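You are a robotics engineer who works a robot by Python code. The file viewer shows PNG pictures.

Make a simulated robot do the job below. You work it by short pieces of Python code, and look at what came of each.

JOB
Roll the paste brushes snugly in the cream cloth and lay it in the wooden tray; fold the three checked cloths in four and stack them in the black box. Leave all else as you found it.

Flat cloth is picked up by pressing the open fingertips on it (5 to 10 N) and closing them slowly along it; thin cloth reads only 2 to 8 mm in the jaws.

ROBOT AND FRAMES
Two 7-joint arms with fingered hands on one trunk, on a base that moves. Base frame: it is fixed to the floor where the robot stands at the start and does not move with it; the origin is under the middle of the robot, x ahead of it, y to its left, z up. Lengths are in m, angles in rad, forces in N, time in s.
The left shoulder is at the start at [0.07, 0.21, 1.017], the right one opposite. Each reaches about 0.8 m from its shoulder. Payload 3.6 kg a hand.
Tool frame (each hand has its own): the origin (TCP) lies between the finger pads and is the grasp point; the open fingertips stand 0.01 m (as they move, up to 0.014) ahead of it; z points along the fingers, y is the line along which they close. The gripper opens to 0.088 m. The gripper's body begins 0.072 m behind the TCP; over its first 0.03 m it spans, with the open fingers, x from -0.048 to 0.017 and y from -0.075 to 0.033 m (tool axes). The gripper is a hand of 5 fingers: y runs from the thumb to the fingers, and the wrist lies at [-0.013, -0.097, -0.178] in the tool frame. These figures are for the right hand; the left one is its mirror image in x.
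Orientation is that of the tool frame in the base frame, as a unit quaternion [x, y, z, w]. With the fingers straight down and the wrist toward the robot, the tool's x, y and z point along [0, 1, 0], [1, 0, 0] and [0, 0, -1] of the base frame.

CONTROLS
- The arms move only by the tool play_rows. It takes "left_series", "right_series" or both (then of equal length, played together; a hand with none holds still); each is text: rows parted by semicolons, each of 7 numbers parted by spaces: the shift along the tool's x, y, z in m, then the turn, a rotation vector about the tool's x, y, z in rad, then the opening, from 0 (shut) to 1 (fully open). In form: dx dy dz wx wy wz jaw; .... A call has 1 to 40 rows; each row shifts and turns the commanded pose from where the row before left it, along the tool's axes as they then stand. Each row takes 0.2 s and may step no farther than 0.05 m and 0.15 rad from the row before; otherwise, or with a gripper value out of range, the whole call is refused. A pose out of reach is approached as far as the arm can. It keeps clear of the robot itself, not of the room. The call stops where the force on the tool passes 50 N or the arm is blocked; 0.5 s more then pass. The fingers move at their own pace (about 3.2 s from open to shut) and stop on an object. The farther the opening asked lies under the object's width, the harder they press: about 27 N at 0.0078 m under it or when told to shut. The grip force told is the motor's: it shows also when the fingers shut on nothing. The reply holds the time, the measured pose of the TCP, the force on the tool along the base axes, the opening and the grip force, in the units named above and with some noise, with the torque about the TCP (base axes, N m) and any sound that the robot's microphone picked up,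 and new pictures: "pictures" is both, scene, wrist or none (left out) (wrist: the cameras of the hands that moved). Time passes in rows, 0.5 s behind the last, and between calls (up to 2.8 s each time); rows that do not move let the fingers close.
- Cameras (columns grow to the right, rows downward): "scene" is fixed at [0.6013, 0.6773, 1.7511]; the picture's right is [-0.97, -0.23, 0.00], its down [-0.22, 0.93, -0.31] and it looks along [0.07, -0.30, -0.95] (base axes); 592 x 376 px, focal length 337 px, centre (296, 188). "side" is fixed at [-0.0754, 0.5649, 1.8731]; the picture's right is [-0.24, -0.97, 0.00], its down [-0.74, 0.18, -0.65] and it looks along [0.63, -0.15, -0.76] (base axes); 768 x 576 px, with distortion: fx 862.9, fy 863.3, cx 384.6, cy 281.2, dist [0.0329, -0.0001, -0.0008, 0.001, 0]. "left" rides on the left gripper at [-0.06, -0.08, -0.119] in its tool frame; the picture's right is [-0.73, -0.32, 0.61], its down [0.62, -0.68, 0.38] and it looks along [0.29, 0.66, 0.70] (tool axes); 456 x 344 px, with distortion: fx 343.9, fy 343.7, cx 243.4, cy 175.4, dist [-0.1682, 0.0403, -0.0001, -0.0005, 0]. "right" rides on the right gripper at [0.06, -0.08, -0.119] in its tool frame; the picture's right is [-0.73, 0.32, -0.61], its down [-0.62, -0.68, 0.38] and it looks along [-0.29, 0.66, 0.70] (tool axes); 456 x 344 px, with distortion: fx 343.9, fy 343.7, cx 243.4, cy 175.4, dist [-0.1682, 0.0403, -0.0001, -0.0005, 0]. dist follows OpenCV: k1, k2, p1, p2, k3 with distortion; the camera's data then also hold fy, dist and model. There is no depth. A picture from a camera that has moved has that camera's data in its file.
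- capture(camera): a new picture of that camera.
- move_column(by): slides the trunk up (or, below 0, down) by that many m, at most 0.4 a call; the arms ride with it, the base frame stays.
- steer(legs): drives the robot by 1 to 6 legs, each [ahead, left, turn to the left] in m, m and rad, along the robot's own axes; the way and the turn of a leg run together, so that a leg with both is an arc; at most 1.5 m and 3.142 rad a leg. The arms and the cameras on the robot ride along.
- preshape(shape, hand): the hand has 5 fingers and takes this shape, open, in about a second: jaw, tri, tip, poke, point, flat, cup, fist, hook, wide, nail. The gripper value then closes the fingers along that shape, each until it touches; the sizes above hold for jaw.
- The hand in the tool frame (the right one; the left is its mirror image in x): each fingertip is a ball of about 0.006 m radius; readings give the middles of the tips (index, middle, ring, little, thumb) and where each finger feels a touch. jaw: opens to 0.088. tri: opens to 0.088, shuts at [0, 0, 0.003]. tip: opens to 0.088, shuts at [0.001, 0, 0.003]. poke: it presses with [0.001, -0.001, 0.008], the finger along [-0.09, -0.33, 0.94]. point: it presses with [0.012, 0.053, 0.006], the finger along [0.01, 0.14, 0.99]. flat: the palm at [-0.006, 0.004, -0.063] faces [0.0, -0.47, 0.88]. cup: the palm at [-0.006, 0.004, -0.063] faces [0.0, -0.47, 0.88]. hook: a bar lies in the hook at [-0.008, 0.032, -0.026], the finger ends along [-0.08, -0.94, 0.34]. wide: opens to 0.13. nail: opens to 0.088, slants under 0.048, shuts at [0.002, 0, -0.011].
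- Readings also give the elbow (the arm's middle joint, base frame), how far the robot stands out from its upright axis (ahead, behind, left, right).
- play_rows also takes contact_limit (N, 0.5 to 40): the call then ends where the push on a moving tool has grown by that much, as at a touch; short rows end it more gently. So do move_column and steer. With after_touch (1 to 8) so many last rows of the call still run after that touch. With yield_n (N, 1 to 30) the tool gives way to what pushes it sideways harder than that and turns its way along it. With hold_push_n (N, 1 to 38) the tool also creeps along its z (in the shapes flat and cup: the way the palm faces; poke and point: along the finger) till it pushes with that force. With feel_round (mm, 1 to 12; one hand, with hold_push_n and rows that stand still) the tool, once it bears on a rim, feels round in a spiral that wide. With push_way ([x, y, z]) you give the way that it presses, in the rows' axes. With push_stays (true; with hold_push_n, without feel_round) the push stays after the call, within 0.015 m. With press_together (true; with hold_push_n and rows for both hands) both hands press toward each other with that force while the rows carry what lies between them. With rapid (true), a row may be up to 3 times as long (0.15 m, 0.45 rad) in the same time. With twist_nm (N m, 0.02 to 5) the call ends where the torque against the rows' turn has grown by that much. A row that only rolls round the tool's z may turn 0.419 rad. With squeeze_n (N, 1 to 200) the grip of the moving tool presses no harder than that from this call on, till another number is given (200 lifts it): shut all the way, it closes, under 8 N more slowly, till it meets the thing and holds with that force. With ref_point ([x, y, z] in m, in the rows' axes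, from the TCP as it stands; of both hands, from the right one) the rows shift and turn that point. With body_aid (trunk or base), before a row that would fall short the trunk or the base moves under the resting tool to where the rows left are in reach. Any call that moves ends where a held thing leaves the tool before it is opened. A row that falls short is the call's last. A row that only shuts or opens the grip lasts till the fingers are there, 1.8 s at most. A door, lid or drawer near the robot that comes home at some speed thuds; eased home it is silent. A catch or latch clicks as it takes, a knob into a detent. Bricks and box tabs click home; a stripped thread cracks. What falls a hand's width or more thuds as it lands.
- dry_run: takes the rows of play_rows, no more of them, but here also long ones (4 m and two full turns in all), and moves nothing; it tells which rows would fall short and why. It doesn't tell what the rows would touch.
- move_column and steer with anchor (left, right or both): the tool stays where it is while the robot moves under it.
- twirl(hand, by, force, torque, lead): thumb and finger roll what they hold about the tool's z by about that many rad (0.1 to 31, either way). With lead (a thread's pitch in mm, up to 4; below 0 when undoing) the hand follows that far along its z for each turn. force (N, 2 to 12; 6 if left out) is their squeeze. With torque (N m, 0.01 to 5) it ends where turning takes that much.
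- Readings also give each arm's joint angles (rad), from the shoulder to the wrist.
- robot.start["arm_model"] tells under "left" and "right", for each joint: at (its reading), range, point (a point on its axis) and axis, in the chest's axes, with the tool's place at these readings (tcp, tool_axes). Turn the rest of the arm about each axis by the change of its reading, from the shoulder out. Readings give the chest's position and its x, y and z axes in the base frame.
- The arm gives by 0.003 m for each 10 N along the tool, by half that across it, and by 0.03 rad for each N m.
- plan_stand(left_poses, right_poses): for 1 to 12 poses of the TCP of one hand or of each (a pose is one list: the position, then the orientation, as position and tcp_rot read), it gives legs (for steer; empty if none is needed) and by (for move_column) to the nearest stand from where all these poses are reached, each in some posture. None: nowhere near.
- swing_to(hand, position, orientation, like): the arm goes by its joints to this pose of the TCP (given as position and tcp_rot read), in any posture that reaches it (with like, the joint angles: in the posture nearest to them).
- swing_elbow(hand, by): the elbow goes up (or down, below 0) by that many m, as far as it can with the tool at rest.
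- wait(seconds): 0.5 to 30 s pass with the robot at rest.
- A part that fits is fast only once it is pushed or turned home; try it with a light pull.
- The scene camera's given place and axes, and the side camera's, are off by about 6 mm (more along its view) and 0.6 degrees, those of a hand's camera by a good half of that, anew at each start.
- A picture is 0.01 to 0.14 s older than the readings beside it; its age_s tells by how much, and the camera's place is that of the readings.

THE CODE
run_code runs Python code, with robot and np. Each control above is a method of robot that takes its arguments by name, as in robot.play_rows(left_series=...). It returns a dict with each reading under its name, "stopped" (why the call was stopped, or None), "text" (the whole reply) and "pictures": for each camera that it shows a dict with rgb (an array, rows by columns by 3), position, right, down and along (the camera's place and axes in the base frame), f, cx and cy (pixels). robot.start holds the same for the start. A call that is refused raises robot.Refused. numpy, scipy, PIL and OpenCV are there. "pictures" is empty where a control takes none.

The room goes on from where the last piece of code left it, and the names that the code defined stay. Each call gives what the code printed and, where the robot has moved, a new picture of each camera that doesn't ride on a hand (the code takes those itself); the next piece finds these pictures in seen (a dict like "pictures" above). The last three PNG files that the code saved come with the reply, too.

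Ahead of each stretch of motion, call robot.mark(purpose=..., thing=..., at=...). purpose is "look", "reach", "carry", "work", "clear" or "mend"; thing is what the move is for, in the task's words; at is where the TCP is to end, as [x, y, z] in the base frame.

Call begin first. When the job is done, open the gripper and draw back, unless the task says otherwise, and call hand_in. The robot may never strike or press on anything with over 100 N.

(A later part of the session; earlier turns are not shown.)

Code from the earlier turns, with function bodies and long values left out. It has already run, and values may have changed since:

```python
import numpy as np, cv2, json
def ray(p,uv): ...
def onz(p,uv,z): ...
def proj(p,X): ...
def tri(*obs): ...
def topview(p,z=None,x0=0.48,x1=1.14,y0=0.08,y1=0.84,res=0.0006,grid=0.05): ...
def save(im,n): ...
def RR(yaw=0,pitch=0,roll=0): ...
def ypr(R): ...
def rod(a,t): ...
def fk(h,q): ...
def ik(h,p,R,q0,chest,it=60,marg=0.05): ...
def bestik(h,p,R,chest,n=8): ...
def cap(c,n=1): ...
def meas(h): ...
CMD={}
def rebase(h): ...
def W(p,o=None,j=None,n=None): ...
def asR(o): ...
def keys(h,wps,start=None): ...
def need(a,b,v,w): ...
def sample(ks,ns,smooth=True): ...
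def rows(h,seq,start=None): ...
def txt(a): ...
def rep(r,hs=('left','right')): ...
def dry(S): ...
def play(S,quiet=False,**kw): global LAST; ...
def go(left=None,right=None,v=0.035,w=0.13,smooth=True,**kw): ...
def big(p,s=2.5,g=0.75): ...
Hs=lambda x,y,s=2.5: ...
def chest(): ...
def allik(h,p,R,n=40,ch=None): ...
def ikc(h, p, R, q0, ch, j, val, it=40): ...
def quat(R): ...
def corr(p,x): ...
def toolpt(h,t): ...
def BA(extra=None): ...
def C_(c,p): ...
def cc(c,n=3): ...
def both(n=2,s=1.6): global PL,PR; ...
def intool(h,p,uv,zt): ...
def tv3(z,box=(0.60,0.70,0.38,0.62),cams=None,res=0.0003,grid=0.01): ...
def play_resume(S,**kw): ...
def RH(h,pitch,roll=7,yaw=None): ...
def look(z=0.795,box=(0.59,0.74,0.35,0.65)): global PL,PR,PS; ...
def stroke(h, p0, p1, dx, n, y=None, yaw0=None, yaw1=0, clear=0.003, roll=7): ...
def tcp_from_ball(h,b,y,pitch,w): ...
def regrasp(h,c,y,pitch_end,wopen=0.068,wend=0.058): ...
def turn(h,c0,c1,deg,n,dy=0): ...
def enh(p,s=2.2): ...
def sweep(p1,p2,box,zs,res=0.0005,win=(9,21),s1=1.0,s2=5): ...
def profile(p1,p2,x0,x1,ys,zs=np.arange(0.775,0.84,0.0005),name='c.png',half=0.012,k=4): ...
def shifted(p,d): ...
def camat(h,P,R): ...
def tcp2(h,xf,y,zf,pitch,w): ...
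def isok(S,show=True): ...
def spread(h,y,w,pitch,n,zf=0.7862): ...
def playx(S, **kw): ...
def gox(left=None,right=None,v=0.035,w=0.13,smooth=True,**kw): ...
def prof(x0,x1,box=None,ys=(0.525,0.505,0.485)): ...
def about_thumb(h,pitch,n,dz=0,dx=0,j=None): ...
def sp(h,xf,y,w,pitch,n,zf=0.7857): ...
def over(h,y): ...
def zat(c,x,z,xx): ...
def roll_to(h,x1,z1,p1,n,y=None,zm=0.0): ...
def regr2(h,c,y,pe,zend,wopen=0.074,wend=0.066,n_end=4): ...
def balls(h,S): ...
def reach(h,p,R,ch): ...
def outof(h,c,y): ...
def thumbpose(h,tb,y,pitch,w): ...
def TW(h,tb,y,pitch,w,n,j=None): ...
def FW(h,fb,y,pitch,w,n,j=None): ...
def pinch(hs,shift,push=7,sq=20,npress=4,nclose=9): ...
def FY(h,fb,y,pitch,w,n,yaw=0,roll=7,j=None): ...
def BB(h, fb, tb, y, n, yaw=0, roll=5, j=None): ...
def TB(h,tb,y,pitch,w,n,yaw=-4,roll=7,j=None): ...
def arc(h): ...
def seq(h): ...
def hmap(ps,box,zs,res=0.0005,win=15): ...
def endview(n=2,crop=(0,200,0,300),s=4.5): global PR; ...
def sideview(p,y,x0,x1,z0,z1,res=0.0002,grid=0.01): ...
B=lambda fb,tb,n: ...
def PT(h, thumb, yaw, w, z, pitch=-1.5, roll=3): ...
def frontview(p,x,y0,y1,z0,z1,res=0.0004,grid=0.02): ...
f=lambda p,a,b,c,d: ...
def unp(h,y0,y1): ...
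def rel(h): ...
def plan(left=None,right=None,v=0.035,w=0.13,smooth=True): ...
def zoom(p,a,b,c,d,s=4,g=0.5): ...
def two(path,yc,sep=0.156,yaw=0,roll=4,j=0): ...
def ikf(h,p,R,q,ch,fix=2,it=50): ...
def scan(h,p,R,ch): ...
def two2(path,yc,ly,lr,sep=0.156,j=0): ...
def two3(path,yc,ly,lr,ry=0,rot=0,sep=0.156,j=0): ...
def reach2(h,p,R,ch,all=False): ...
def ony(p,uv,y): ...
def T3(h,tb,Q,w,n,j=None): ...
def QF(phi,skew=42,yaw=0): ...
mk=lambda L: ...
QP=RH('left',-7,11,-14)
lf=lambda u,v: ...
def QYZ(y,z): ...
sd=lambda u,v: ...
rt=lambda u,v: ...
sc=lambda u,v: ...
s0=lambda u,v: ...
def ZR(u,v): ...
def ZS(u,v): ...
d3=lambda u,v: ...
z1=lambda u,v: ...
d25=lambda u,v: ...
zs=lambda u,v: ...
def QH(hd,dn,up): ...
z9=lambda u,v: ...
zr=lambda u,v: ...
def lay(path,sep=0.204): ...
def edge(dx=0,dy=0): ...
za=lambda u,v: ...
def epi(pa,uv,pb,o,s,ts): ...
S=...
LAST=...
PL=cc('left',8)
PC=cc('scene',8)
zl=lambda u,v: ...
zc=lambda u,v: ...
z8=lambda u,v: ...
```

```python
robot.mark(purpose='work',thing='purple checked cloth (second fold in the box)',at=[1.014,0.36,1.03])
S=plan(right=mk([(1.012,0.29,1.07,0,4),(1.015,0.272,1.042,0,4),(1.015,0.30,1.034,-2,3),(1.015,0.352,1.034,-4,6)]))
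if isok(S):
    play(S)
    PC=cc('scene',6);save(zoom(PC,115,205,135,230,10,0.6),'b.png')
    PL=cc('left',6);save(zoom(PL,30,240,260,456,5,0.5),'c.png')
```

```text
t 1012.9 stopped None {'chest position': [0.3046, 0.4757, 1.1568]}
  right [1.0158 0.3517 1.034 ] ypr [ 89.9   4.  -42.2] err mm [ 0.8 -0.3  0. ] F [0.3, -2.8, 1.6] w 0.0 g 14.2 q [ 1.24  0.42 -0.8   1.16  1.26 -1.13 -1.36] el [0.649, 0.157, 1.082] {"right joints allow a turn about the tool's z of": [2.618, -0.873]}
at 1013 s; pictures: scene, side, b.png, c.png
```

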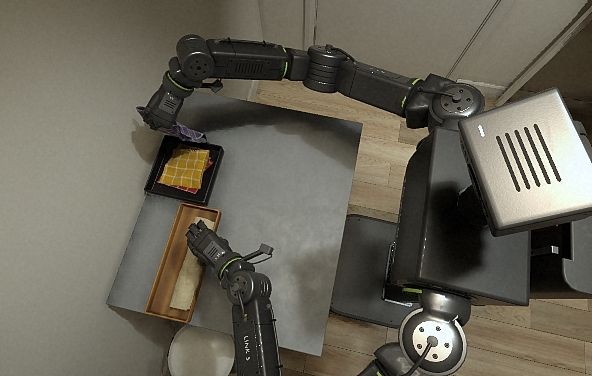

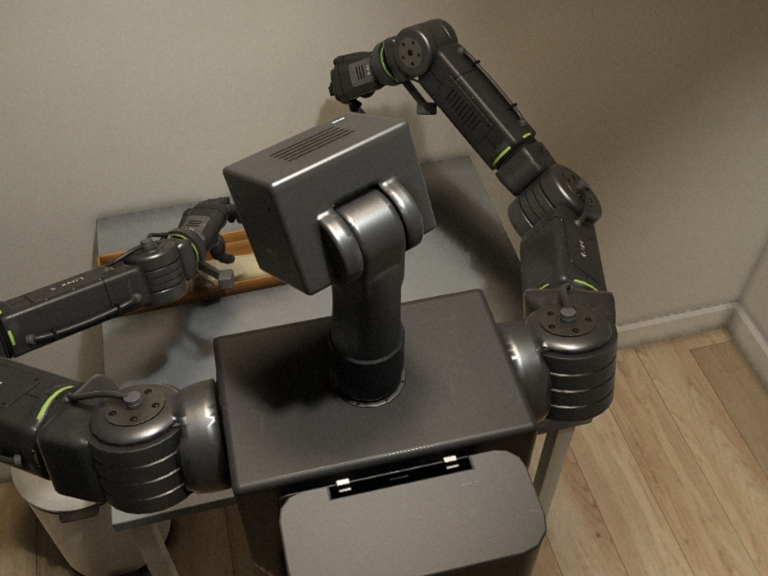

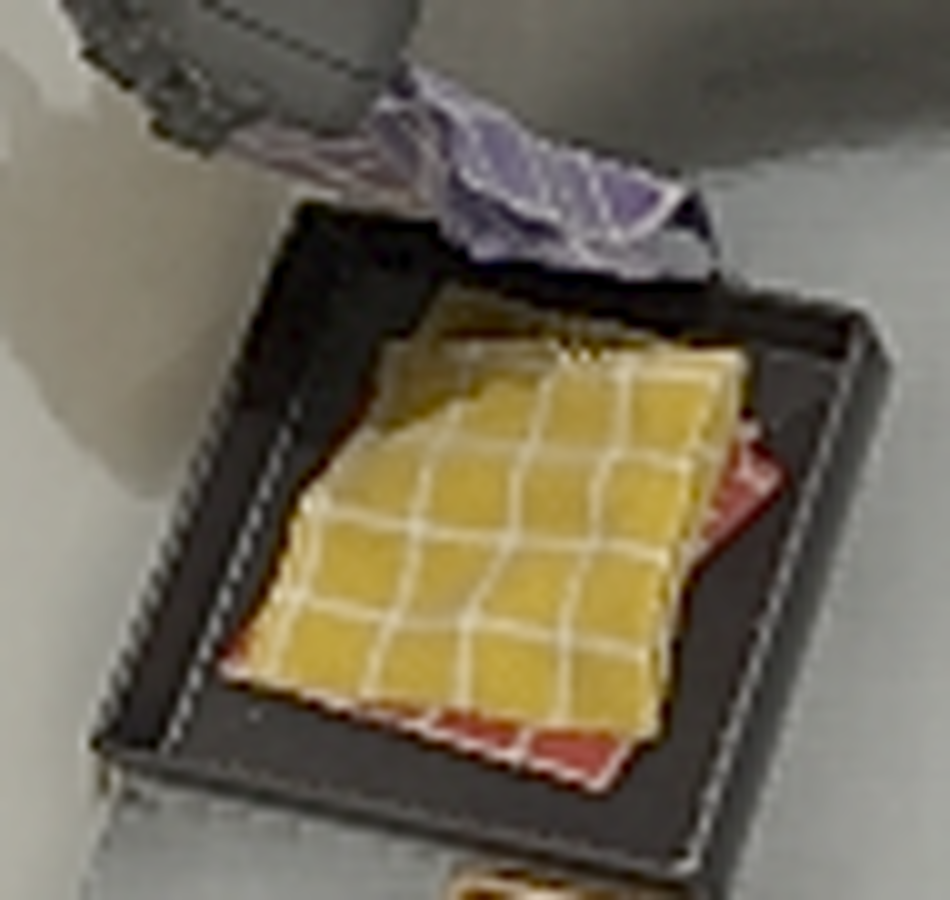

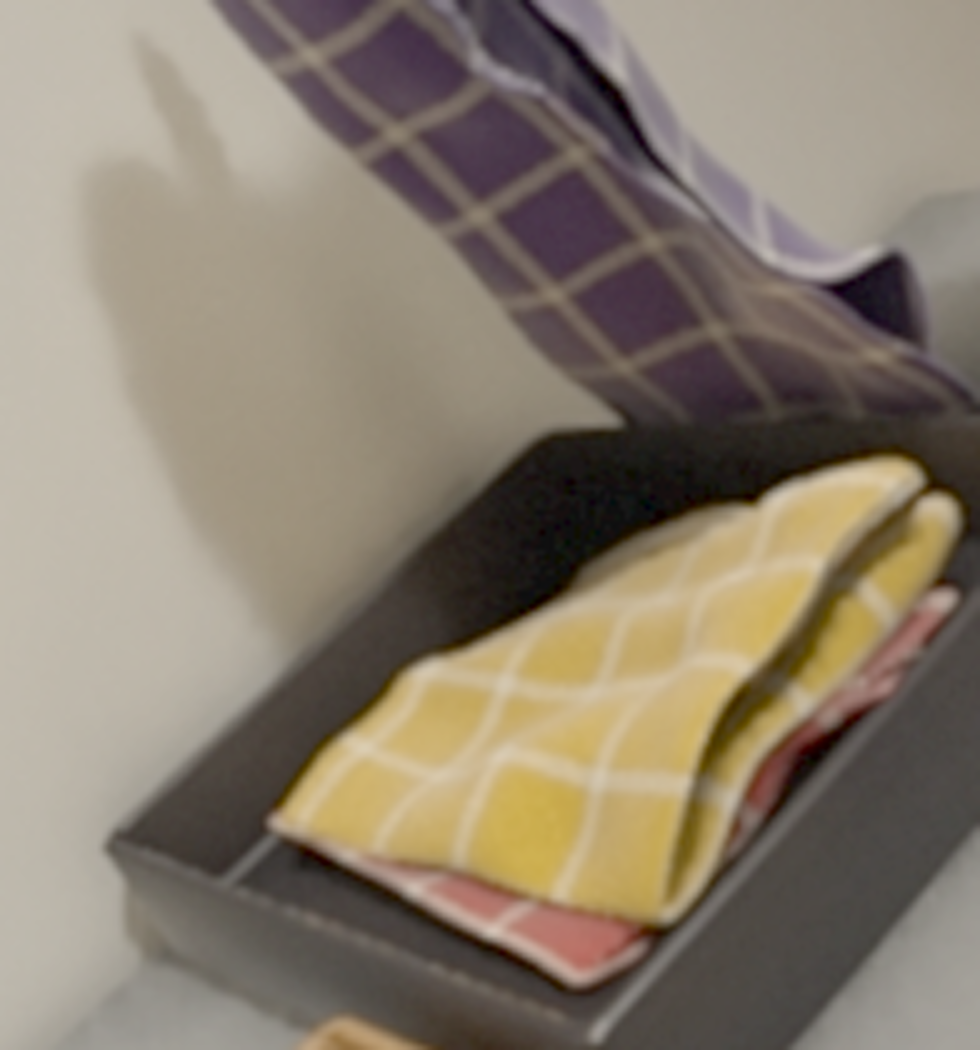

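```python
S=plan(right=mk([(1.015,0.39,1.01,-7,3),(1.015,0.43,0.982,-8,3),(1.015,0.462,0.955,-8,3)]))
if isok(S):
    play(S)
    PC=cc('scene',6);save(zoom(PC,115,205,135,230,10,0.6),'b.png')
    PL=cc('left',6);save(zoom(PL,30,240,230,456,5,0.5),'c.png')
    PR=cc('right',4);save(big(PR,2.5,0.5),'a.png')
```

```text
t 1015.4 stopped None {'chest position': [0.3046, 0.4759, 1.1568]}
  right [1.0162 0.4619 0.9551] ypr [ 89.7   8.  -42.3] err mm [ 1.2 -0.1  0.1] F [0.2, -2.3, 1.3] w 0.0 g 14.2 q [ 1.19  0.19 -0.96  1.04  1.06 -0.96 -1.23] el [0.66, 0.228, 1.06] {"right joints allow a turn about the tool's z of": [1.571, -0.698]}
at 1015 s; pictures: scene, side, b.png, c.png, a.png
```

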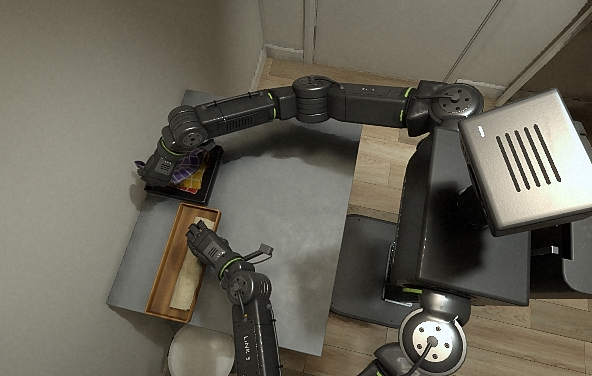

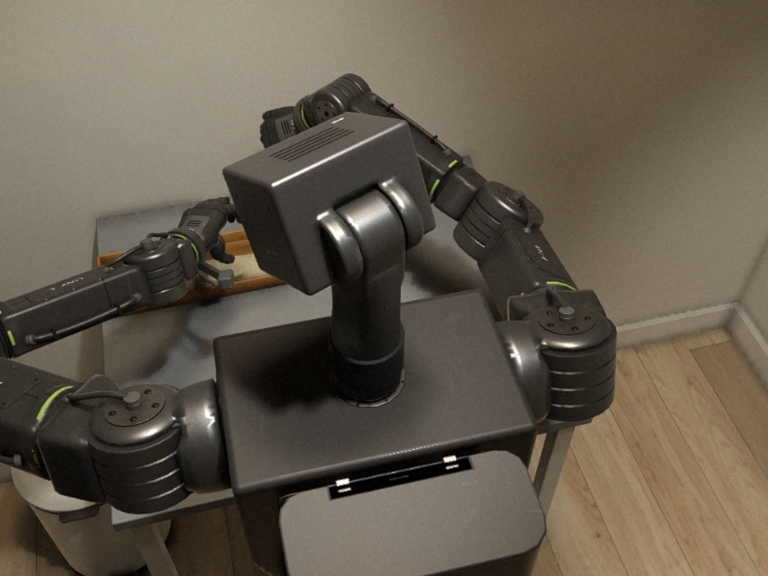

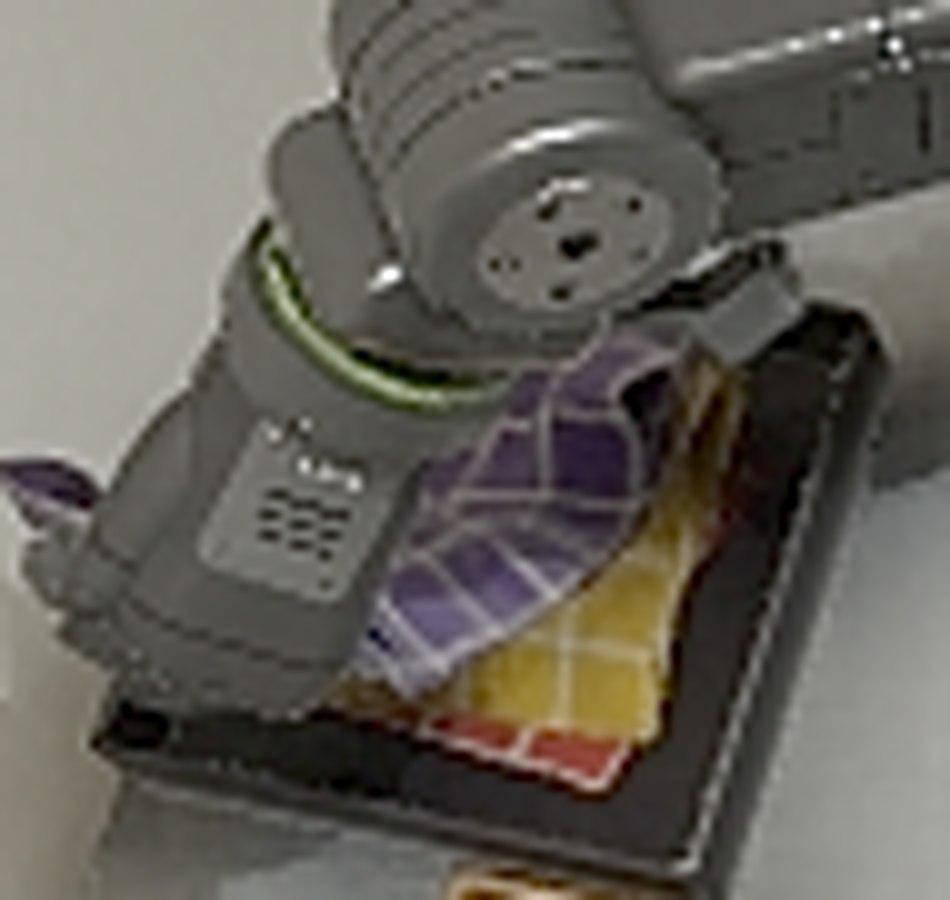

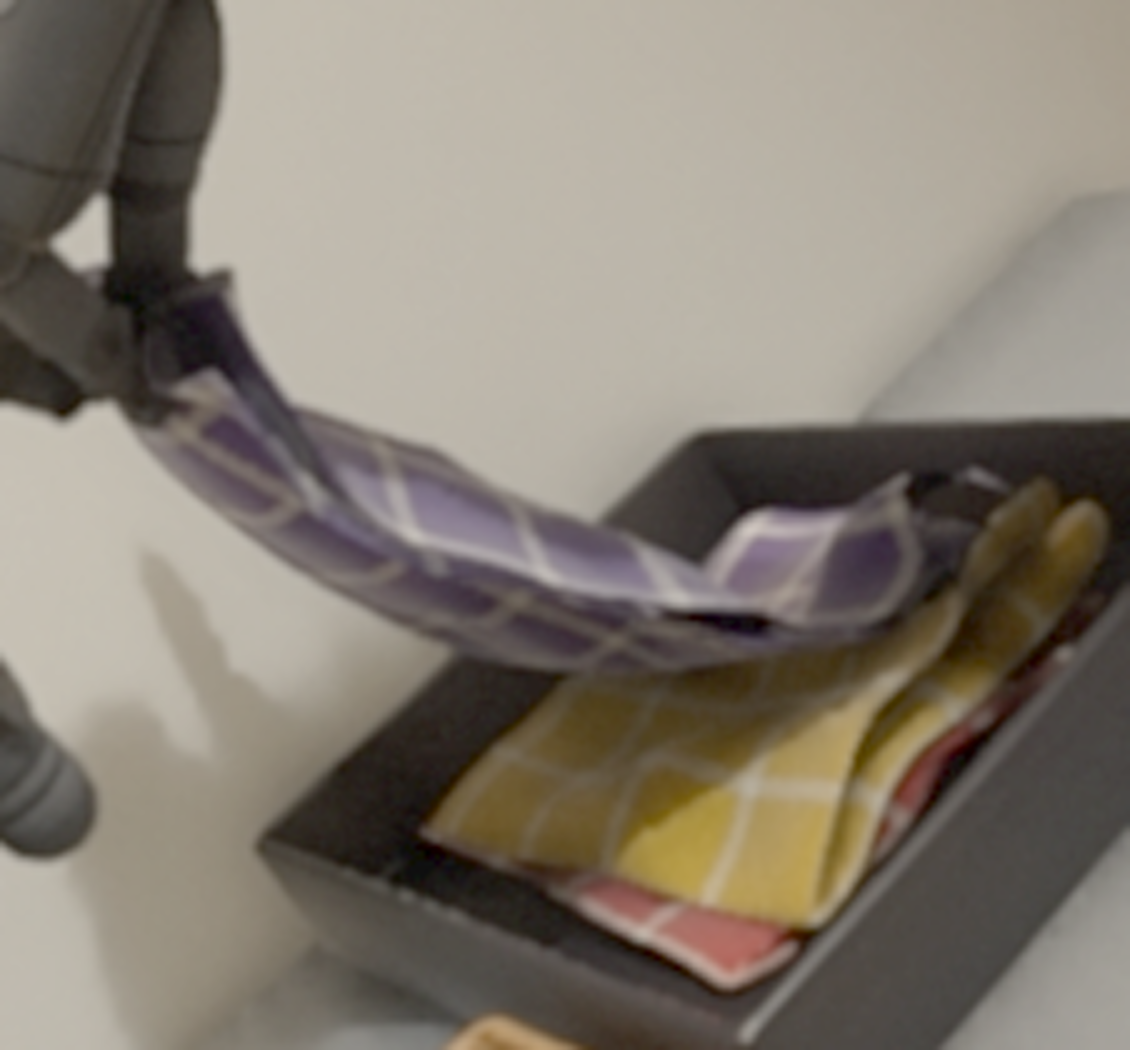

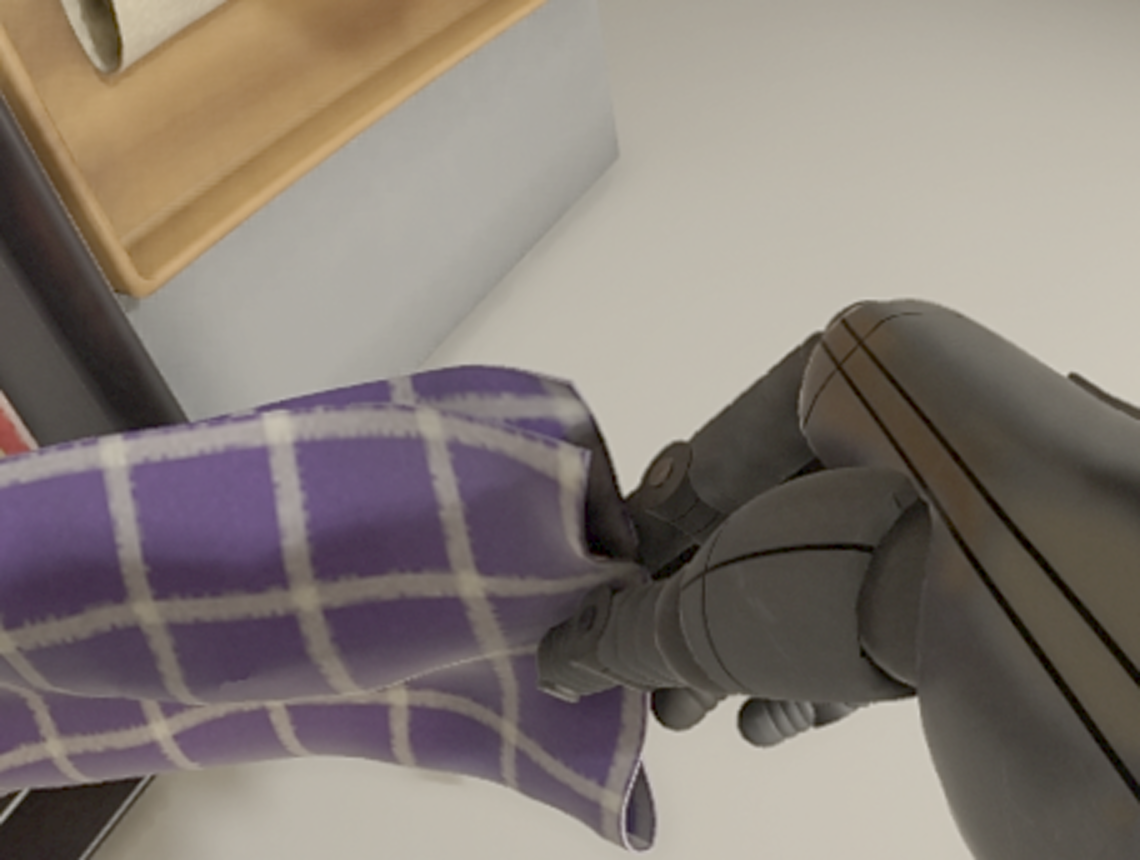

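```python
PL=cc('left',10);PC=cc('scene',10)
save(zoom(PL,105,180,340,456,10,0.42),'a.png');save(zoom(PC,135,190,170,220,20,0.5),'b.png')
```

```text
at 1015 s; pictures: a.png, b.png
```

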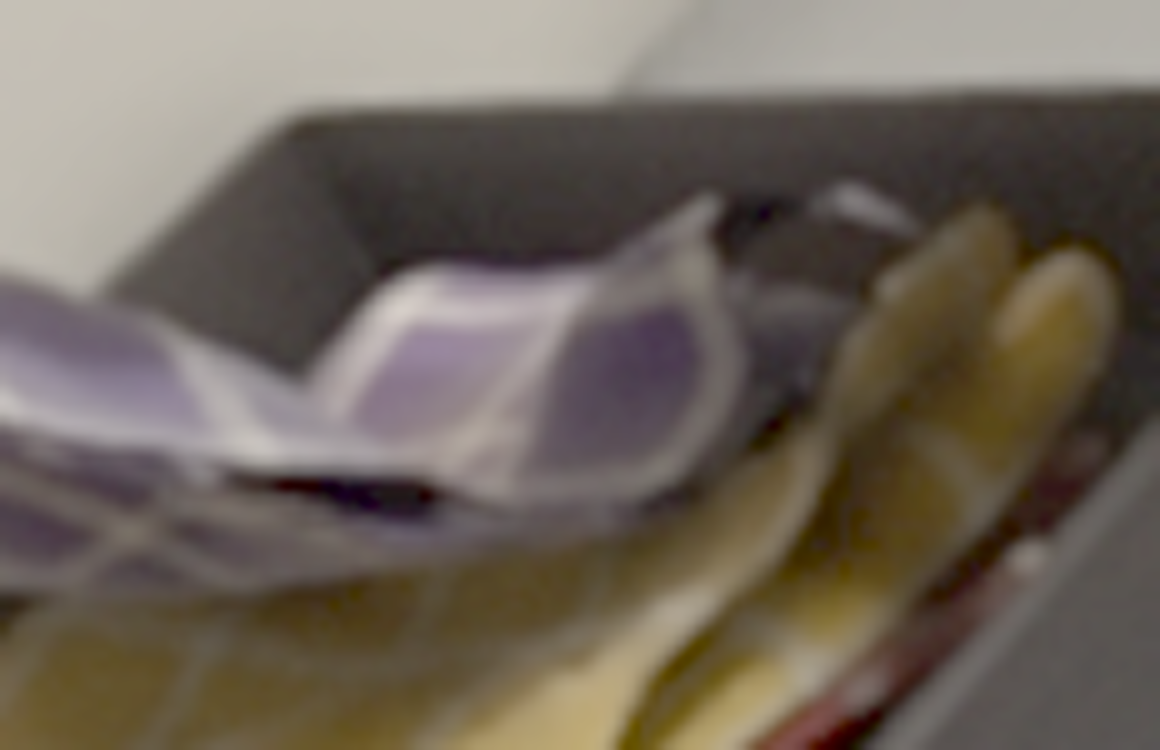

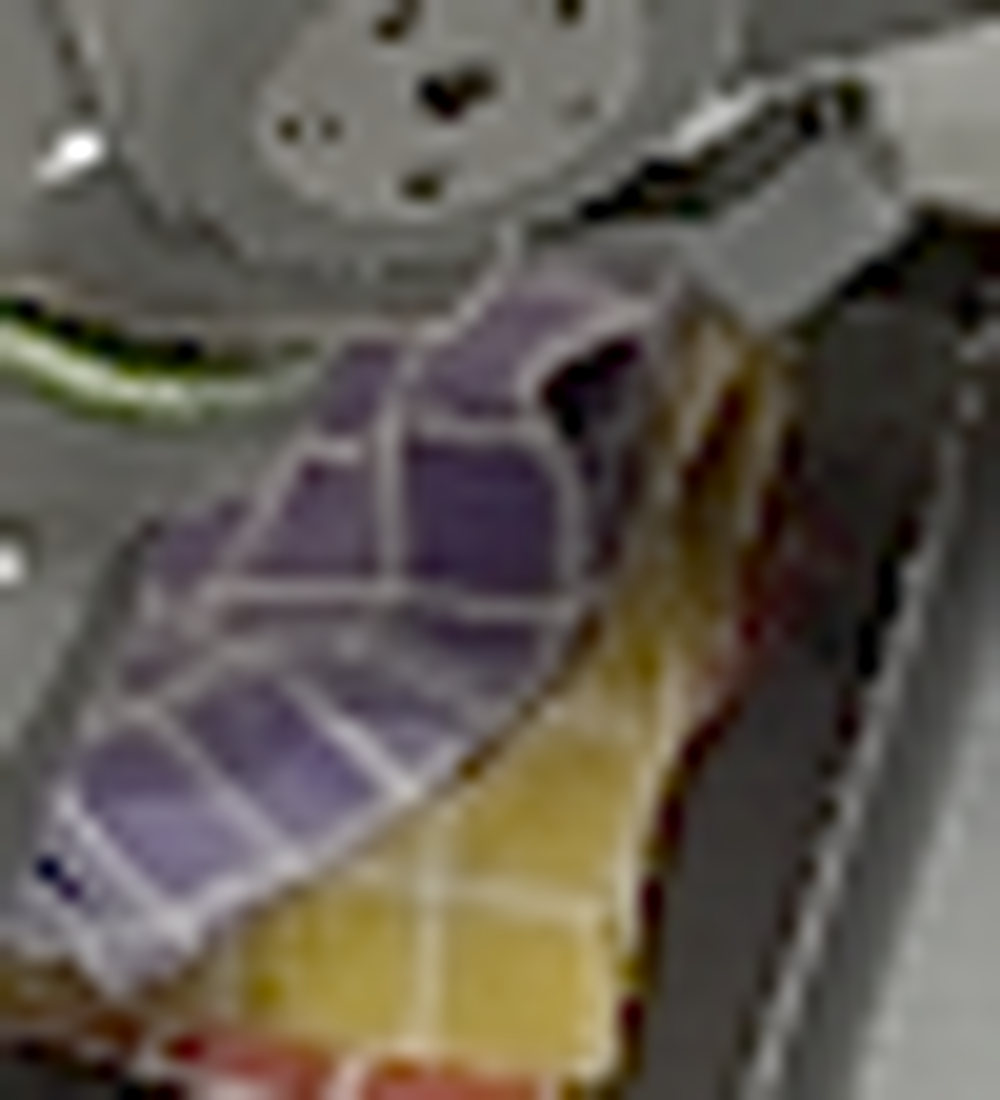

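```python
zl=lambda u,v:(340+u/10,105+v/10);zc=lambda u,v:(170+u/20,135+v/20)
for nm,a,b in [('peak',(712,203),(525,385)),('cornerB',(915,228),(680,285)),('cornerB2',(850,190),(650,310)),('h2',(620,490),(575,605)),('h2b',(690,450),(575,605)),('h3',(490,490),(490,715)),('h4',(250,460),(400,785)),('n1',(590,290),(395,420)),('n2',(470,440),(390,590))]:
    print(nm,tri((PL,zl(*a)),(PC,zc(*b))))
for uv in [(430,270),(560,265),(760,205),(850,190),(915,228)]:
    print(uv,[onz(PL,zl(*uv),z).round(3) for z in (0.815,0.825,0.835)])
```

```text
peak (array([0.979 , 0.3433, 0.8355]), np.float64(0.0020827679200145764))
cornerB (array([0.9722, 0.3185, 0.8162]), np.float64(0.0021969075202403084))
cornerB2 (array([0.9704, 0.3275, 0.8278]), np.float64(0.001665344664419122))
h2 (array([0.9681, 0.3746, 0.824 ]), np.float64(0.0023098990700433004))
h2b (array([0.9653, 0.3717, 0.8249]), np.float64(0.0017842148523629056))
h3 (array([0.9669, 0.3951, 0.838 ]), np.float64(0.0016872513257019282))
h4 (array([0.9683, 0.4154, 0.8588]), np.float64(0.0002849586033744735))
n1 (array([0.9992, 0.3487, 0.8262]), np.float64(0.0032727630479914118))
n2 (array([0.9916, 0.3765, 0.8277]), np.float64(0.001651270770838595))
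(430, 270) [array([1.045, 0.329, 0.815]), array([1.028, 0.342, 0.825]), array([1.011, 0.355, 0.835])]
(560, 265) [array([1.023, 0.328, 0.815]), array([1.007, 0.34 , 0.825]), array([0.991, 0.353, 0.835])]
(760, 205) [array([1.001, 0.315, 0.815]), array([0.986, 0.328, 0.825]), array([0.971, 0.341, 0.835])]
(850, 190) [array([0.99 , 0.311, 0.815]), array([0.975, 0.325, 0.825]), array([0.961, 0.338, 0.835])]
(915, 228) [array([0.975, 0.318, 0.815]), array([0.962, 0.332, 0.825]), array([0.948, 0.345, 0.835])]
at 1015 s; pictures: none, as the robot has not moved
```

```python
S=plan(right=mk([(1.011,0.488,0.922,-7,3),(1.009,0.497,0.903,-5,2),(1.009,0.474,0.905,1,3),(1.011,0.44,0.911,10,3)]))
if isok(S):
    play(S)
    PC=cc('scene',6);save(zoom(PC,115,205,135,230,10,0.6),'b.png')
    PL=cc('left',6);save(zoom(PL,30,240,230,456,5,0.5),'c.png')
    PR=cc('right',4);save(big(PR,2.5,0.5),'a.png')
```

```text
t 1018.3 stopped None {'chest position': [0.3045, 0.4757, 1.1568]}
  right [1.0115 0.44   0.9114] ypr [ 89.8 -10.  -41.9] err mm [0.5 0.  0.4] F [0.8, -1.5, 1.2] w 0.0 g 13.9 q [ 0.99  0.27 -0.79  1.06  1.32 -0.78 -1.47] el [0.632, 0.201, 1.008] {"right joints allow a turn about the tool's z of": [1.222, -1.047]}
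at 1018 s; pictures: scene, side, b.png, c.png, a.png
```

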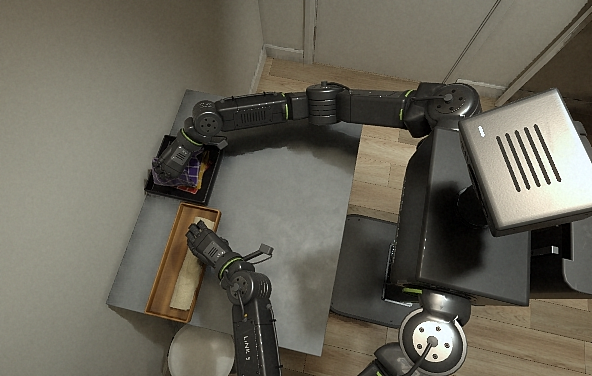

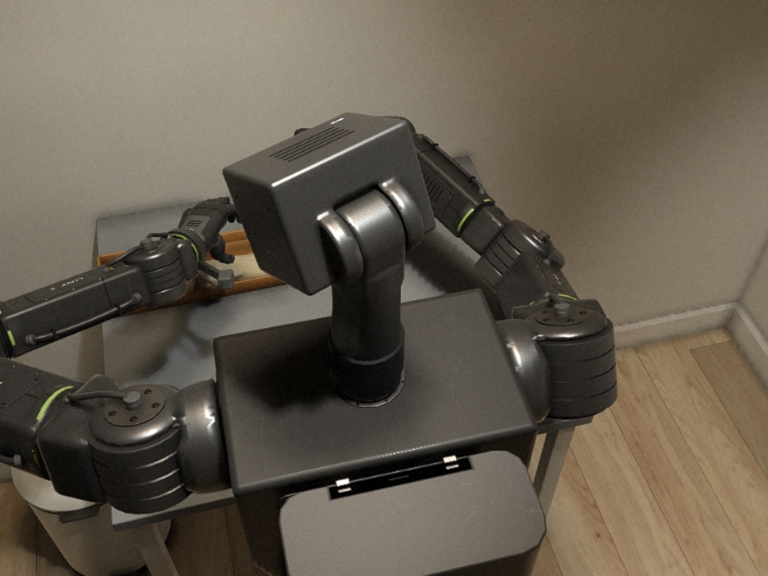

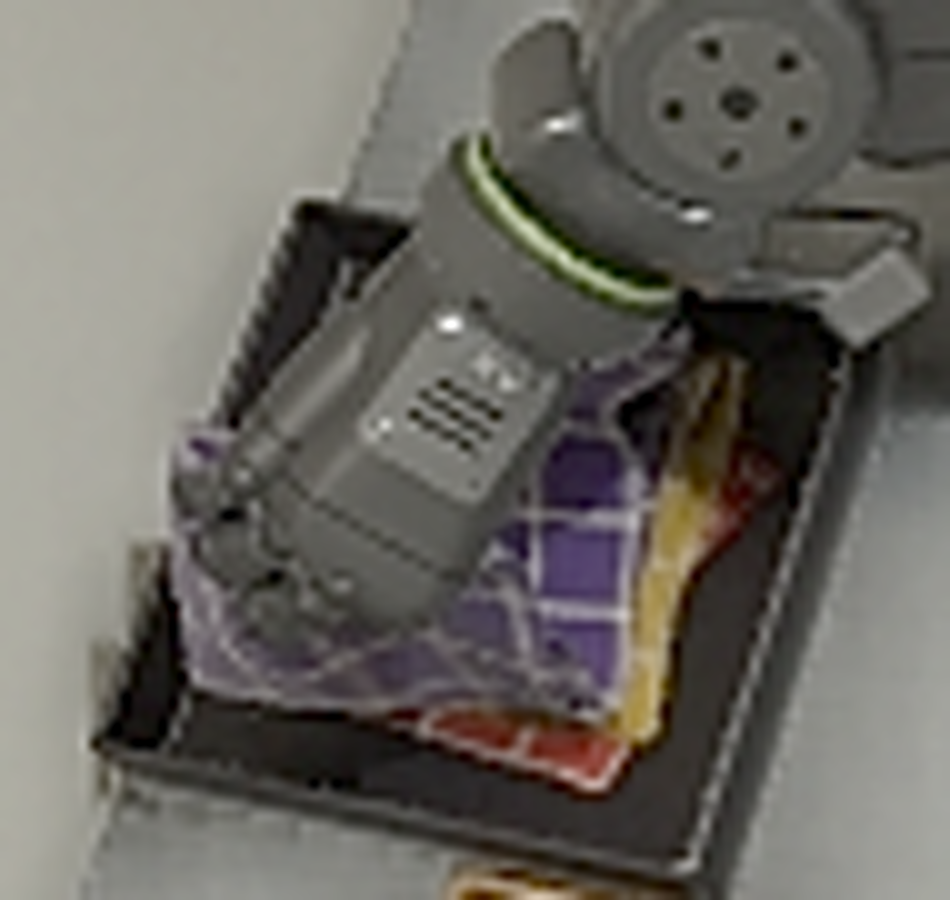

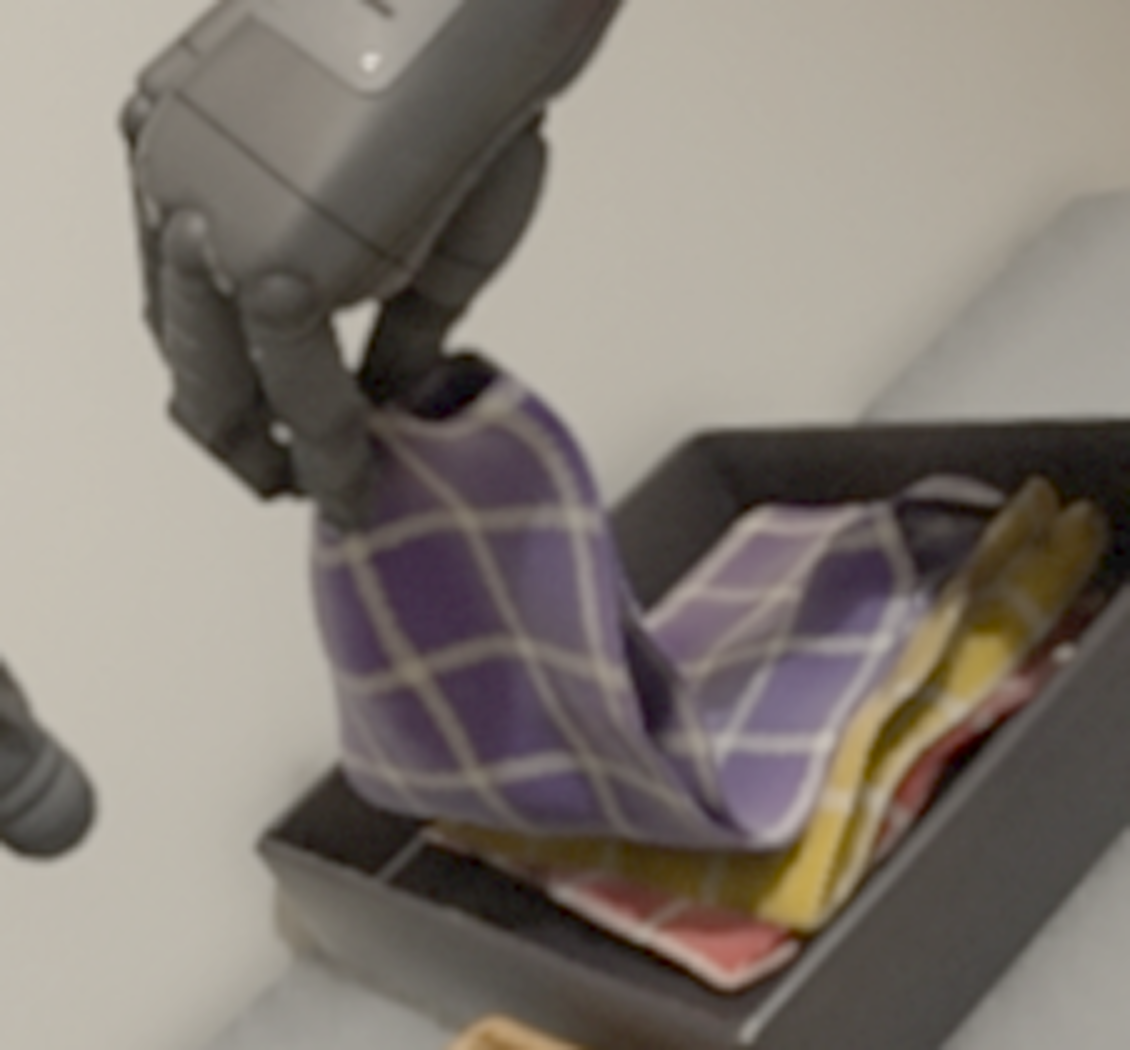

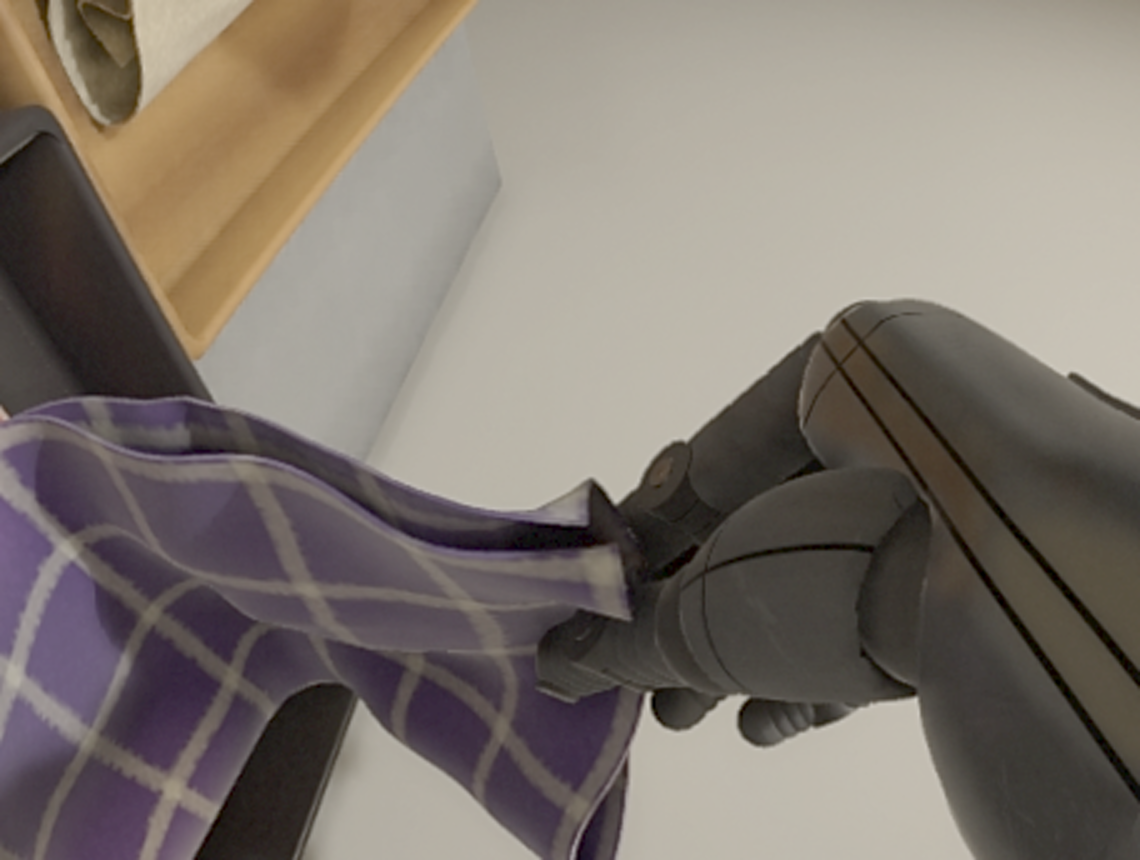

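```python
S=plan(right=mk([(1.014,0.402,0.902,20,3),(1.017,0.37,0.88,28,3),(1.018,0.352,0.857,31,3)]))
if isok(S):
    play(S)
    PC=cc('scene',6);save(zoom(PC,115,205,135,230,10,0.6),'b.png')
    PL=cc('left',6);save(zoom(PL,60,240,270,456,6,0.5),'c.png')
    PR=cc('right',4);save(big(PR,2.5,0.5),'a.png')
```

```text
t 1020.7 stopped None {'chest position': [0.3045, 0.4756, 1.1568]}
  right [1.0188 0.3518 0.857 ] ypr [ 89.9 -31.  -42.2] err mm [ 0.8 -0.2  0. ] F [0.6, -0.9, 2.3] w 0.0 g 14.1 q [ 0.88  0.24 -0.39  0.63  1.85 -0.96 -2.19] el [0.619, 0.202, 0.987] {"right joints allow a turn about the tool's z of": [1.047, -0.349]}
at 1021 s; pictures: scene, side, b.png, c.png, a.png
```

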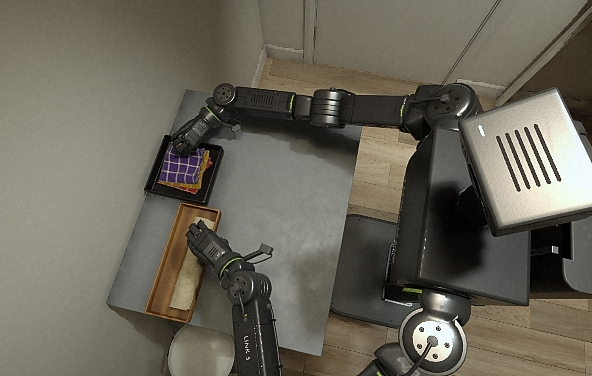

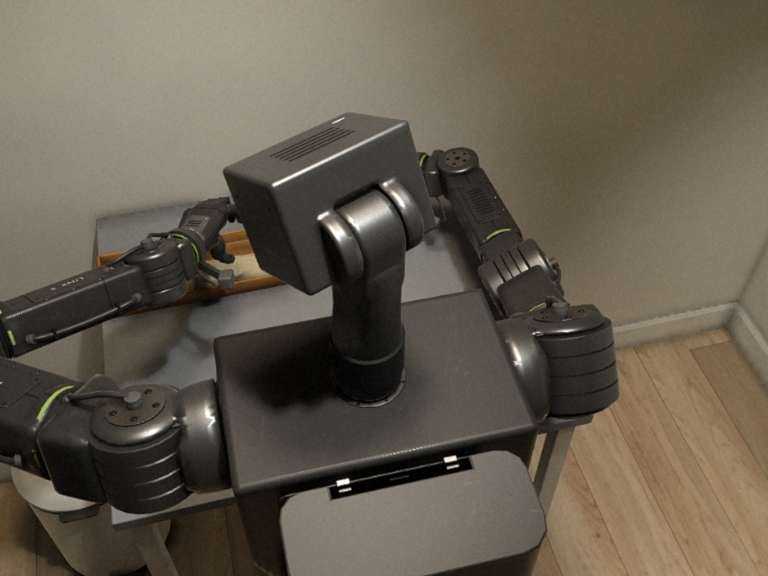

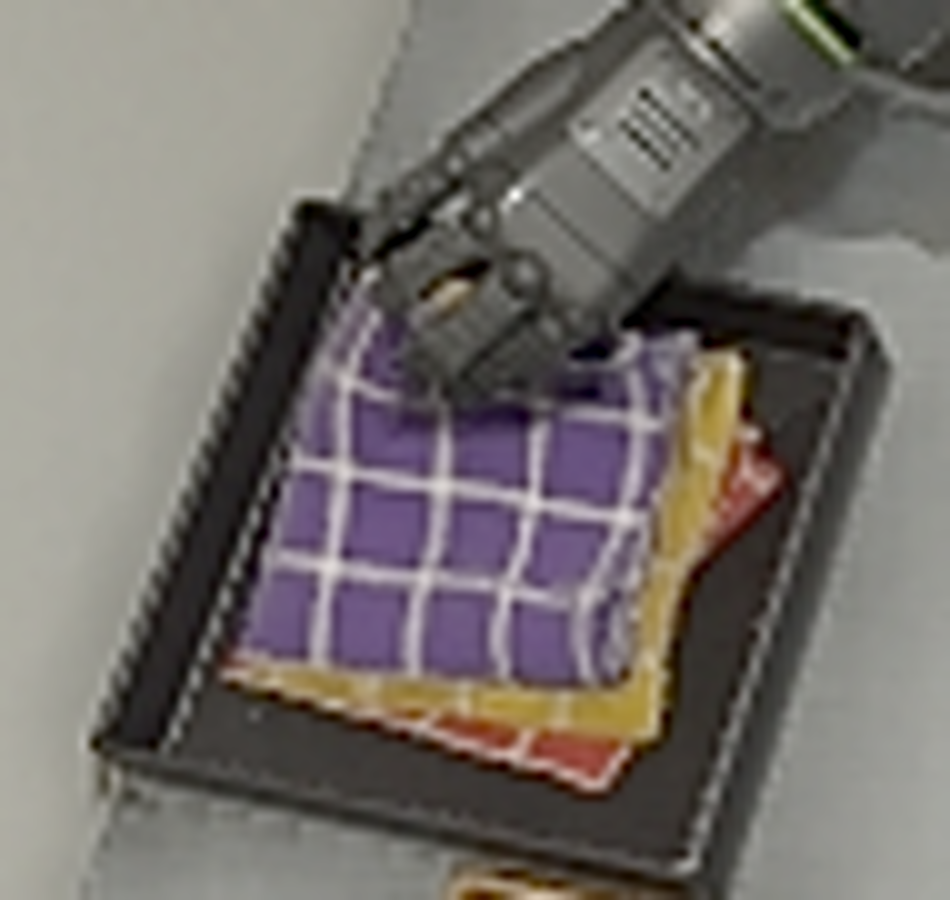

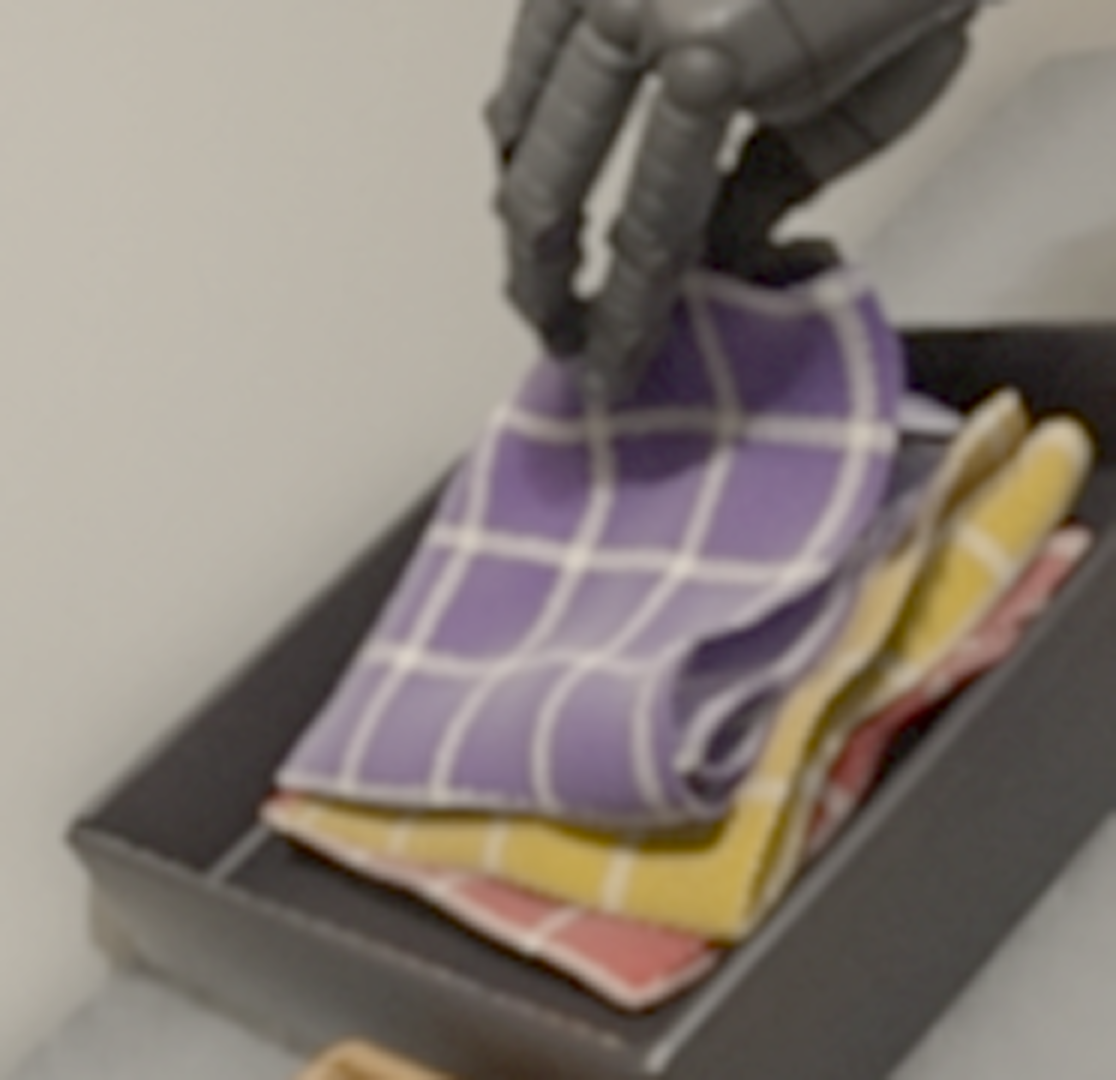

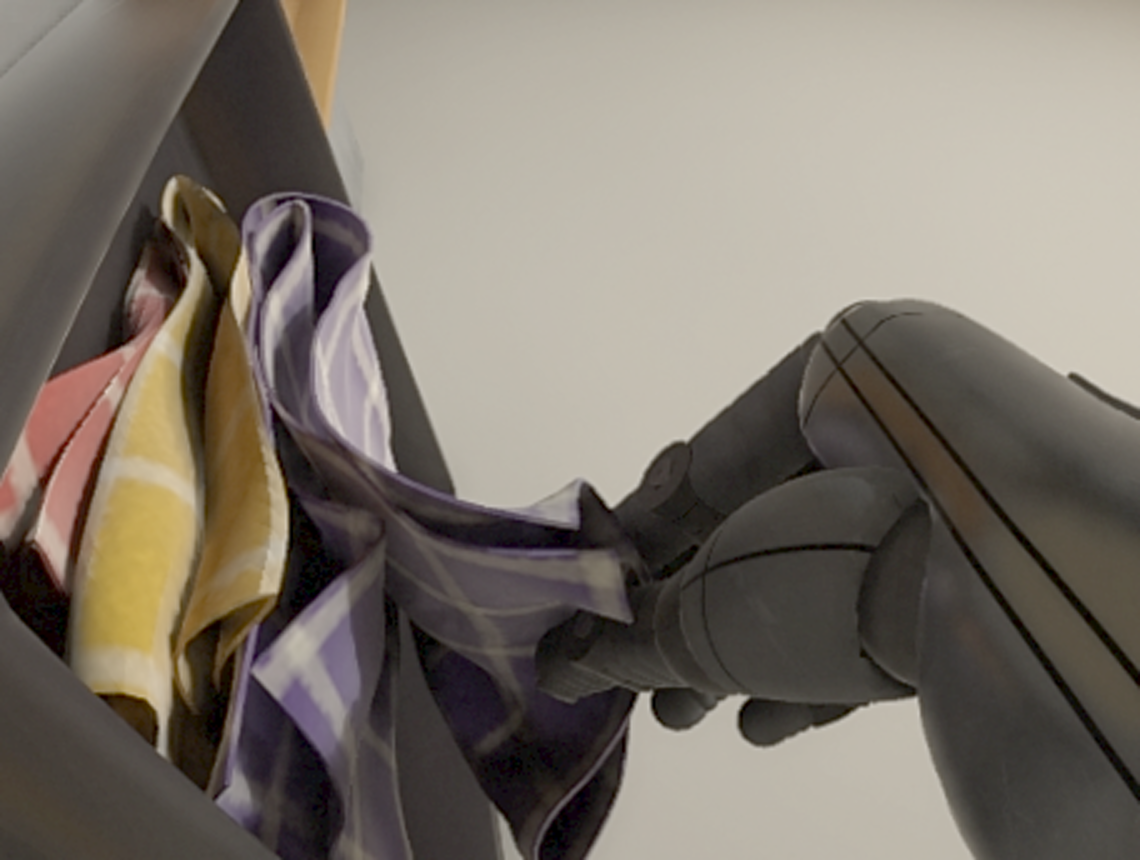

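```python
zl=lambda u,v:(270+u/6,60+v/6);zc=lambda u,v:(135+u/10,115+v/10)
for nm,a,b in [('far',(280,785),(238,652)),('f1',(350,790),(320,665)),('f2',(440,797),(412,675)),('f3',(545,808),(503,680)),('f4',(660,808),(592,680)),('r3a',(410,658),(330,565)),('r3b',(500,668),(425,578)),('r3c',(590,657),(515,590)),('r2a',(470,540),(342,468)),('r2b',(580,556),(440,485)),('r2c',(685,566),(532,500)),('r2d',(795,573),(622,517)),('r1c',(728,428),(540,412)),('r1d',(862,435),(638,420))]:
    print(nm,tri((PL,zl(*a)),(PC,zc(*b))))
print(QP.round(2),ypr(QP),CMD['left'])
for t in LAST['left_fingertips']:print((QP@np.array(t)).round(4))
```

```text
far (array([1.0767, 0.4381, 0.8016]), np.float64(2.643932955525947e-05))
f1 (array([1.0496, 0.4369, 0.8051]), np.float64(0.0004535499915482902))
f2 (array([1.0208, 0.4343, 0.8077]), np.float64(0.000576672445752899))
f3 (array([0.9941, 0.43  , 0.8077]), np.float64(0.0003572953534433956))
f4 (array([0.9678, 0.4247, 0.8096]), np.float64(0.00019626617438338792))
r3a (array([1.0518, 0.4092, 0.8166]), np.float64(0.0007442611963350012))
r3b (array([1.0228, 0.4076, 0.8177]), np.float64(0.0001566375238371251))
r3c (array([0.9926, 0.4073, 0.8249]), np.float64(0.00018665189503585533))
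r2a (array([1.0544, 0.3818, 0.8257]), np.float64(0.0008021521726961792))
r2b (array([1.026 , 0.3789, 0.8216]), np.float64(0.0011535100278755662))
r2c (array([0.9983, 0.3772, 0.8207]), np.float64(0.000938196438701065))
r2d (array([0.9701, 0.377 , 0.822 ]), np.float64(0.0007677938032381239))
r1c (array([0.9983, 0.3546, 0.8357]), np.float64(0.001360202434297947))
r1d (array([0.9713, 0.3494, 0.8313]), np.float64(0.0009514806869849073))
[[ 0.26  0.96  0.07]
 [ 0.95 -0.24 -0.21]
 [-0.19  0.12 -0.97]] [-14.  -7. -11.] (array([0.835, 0.572, 0.945]), array([[ 0.447 ,  0.8109,  0.3776],
       [ 0.8816, -0.3276, -0.3399],
       [-0.1519,  0.4848, -0.8613]]))
[ 0.0275 -0.0119  0.0009]
[ 0.0324  0.0022 -0.0017]
[ 0.0349  0.0155 -0.0011]
[0.0387 0.0273 0.0068]
[-0.03    0.0061 -0.0066]
at 1021 s; pictures: none, as the robot has not moved
```

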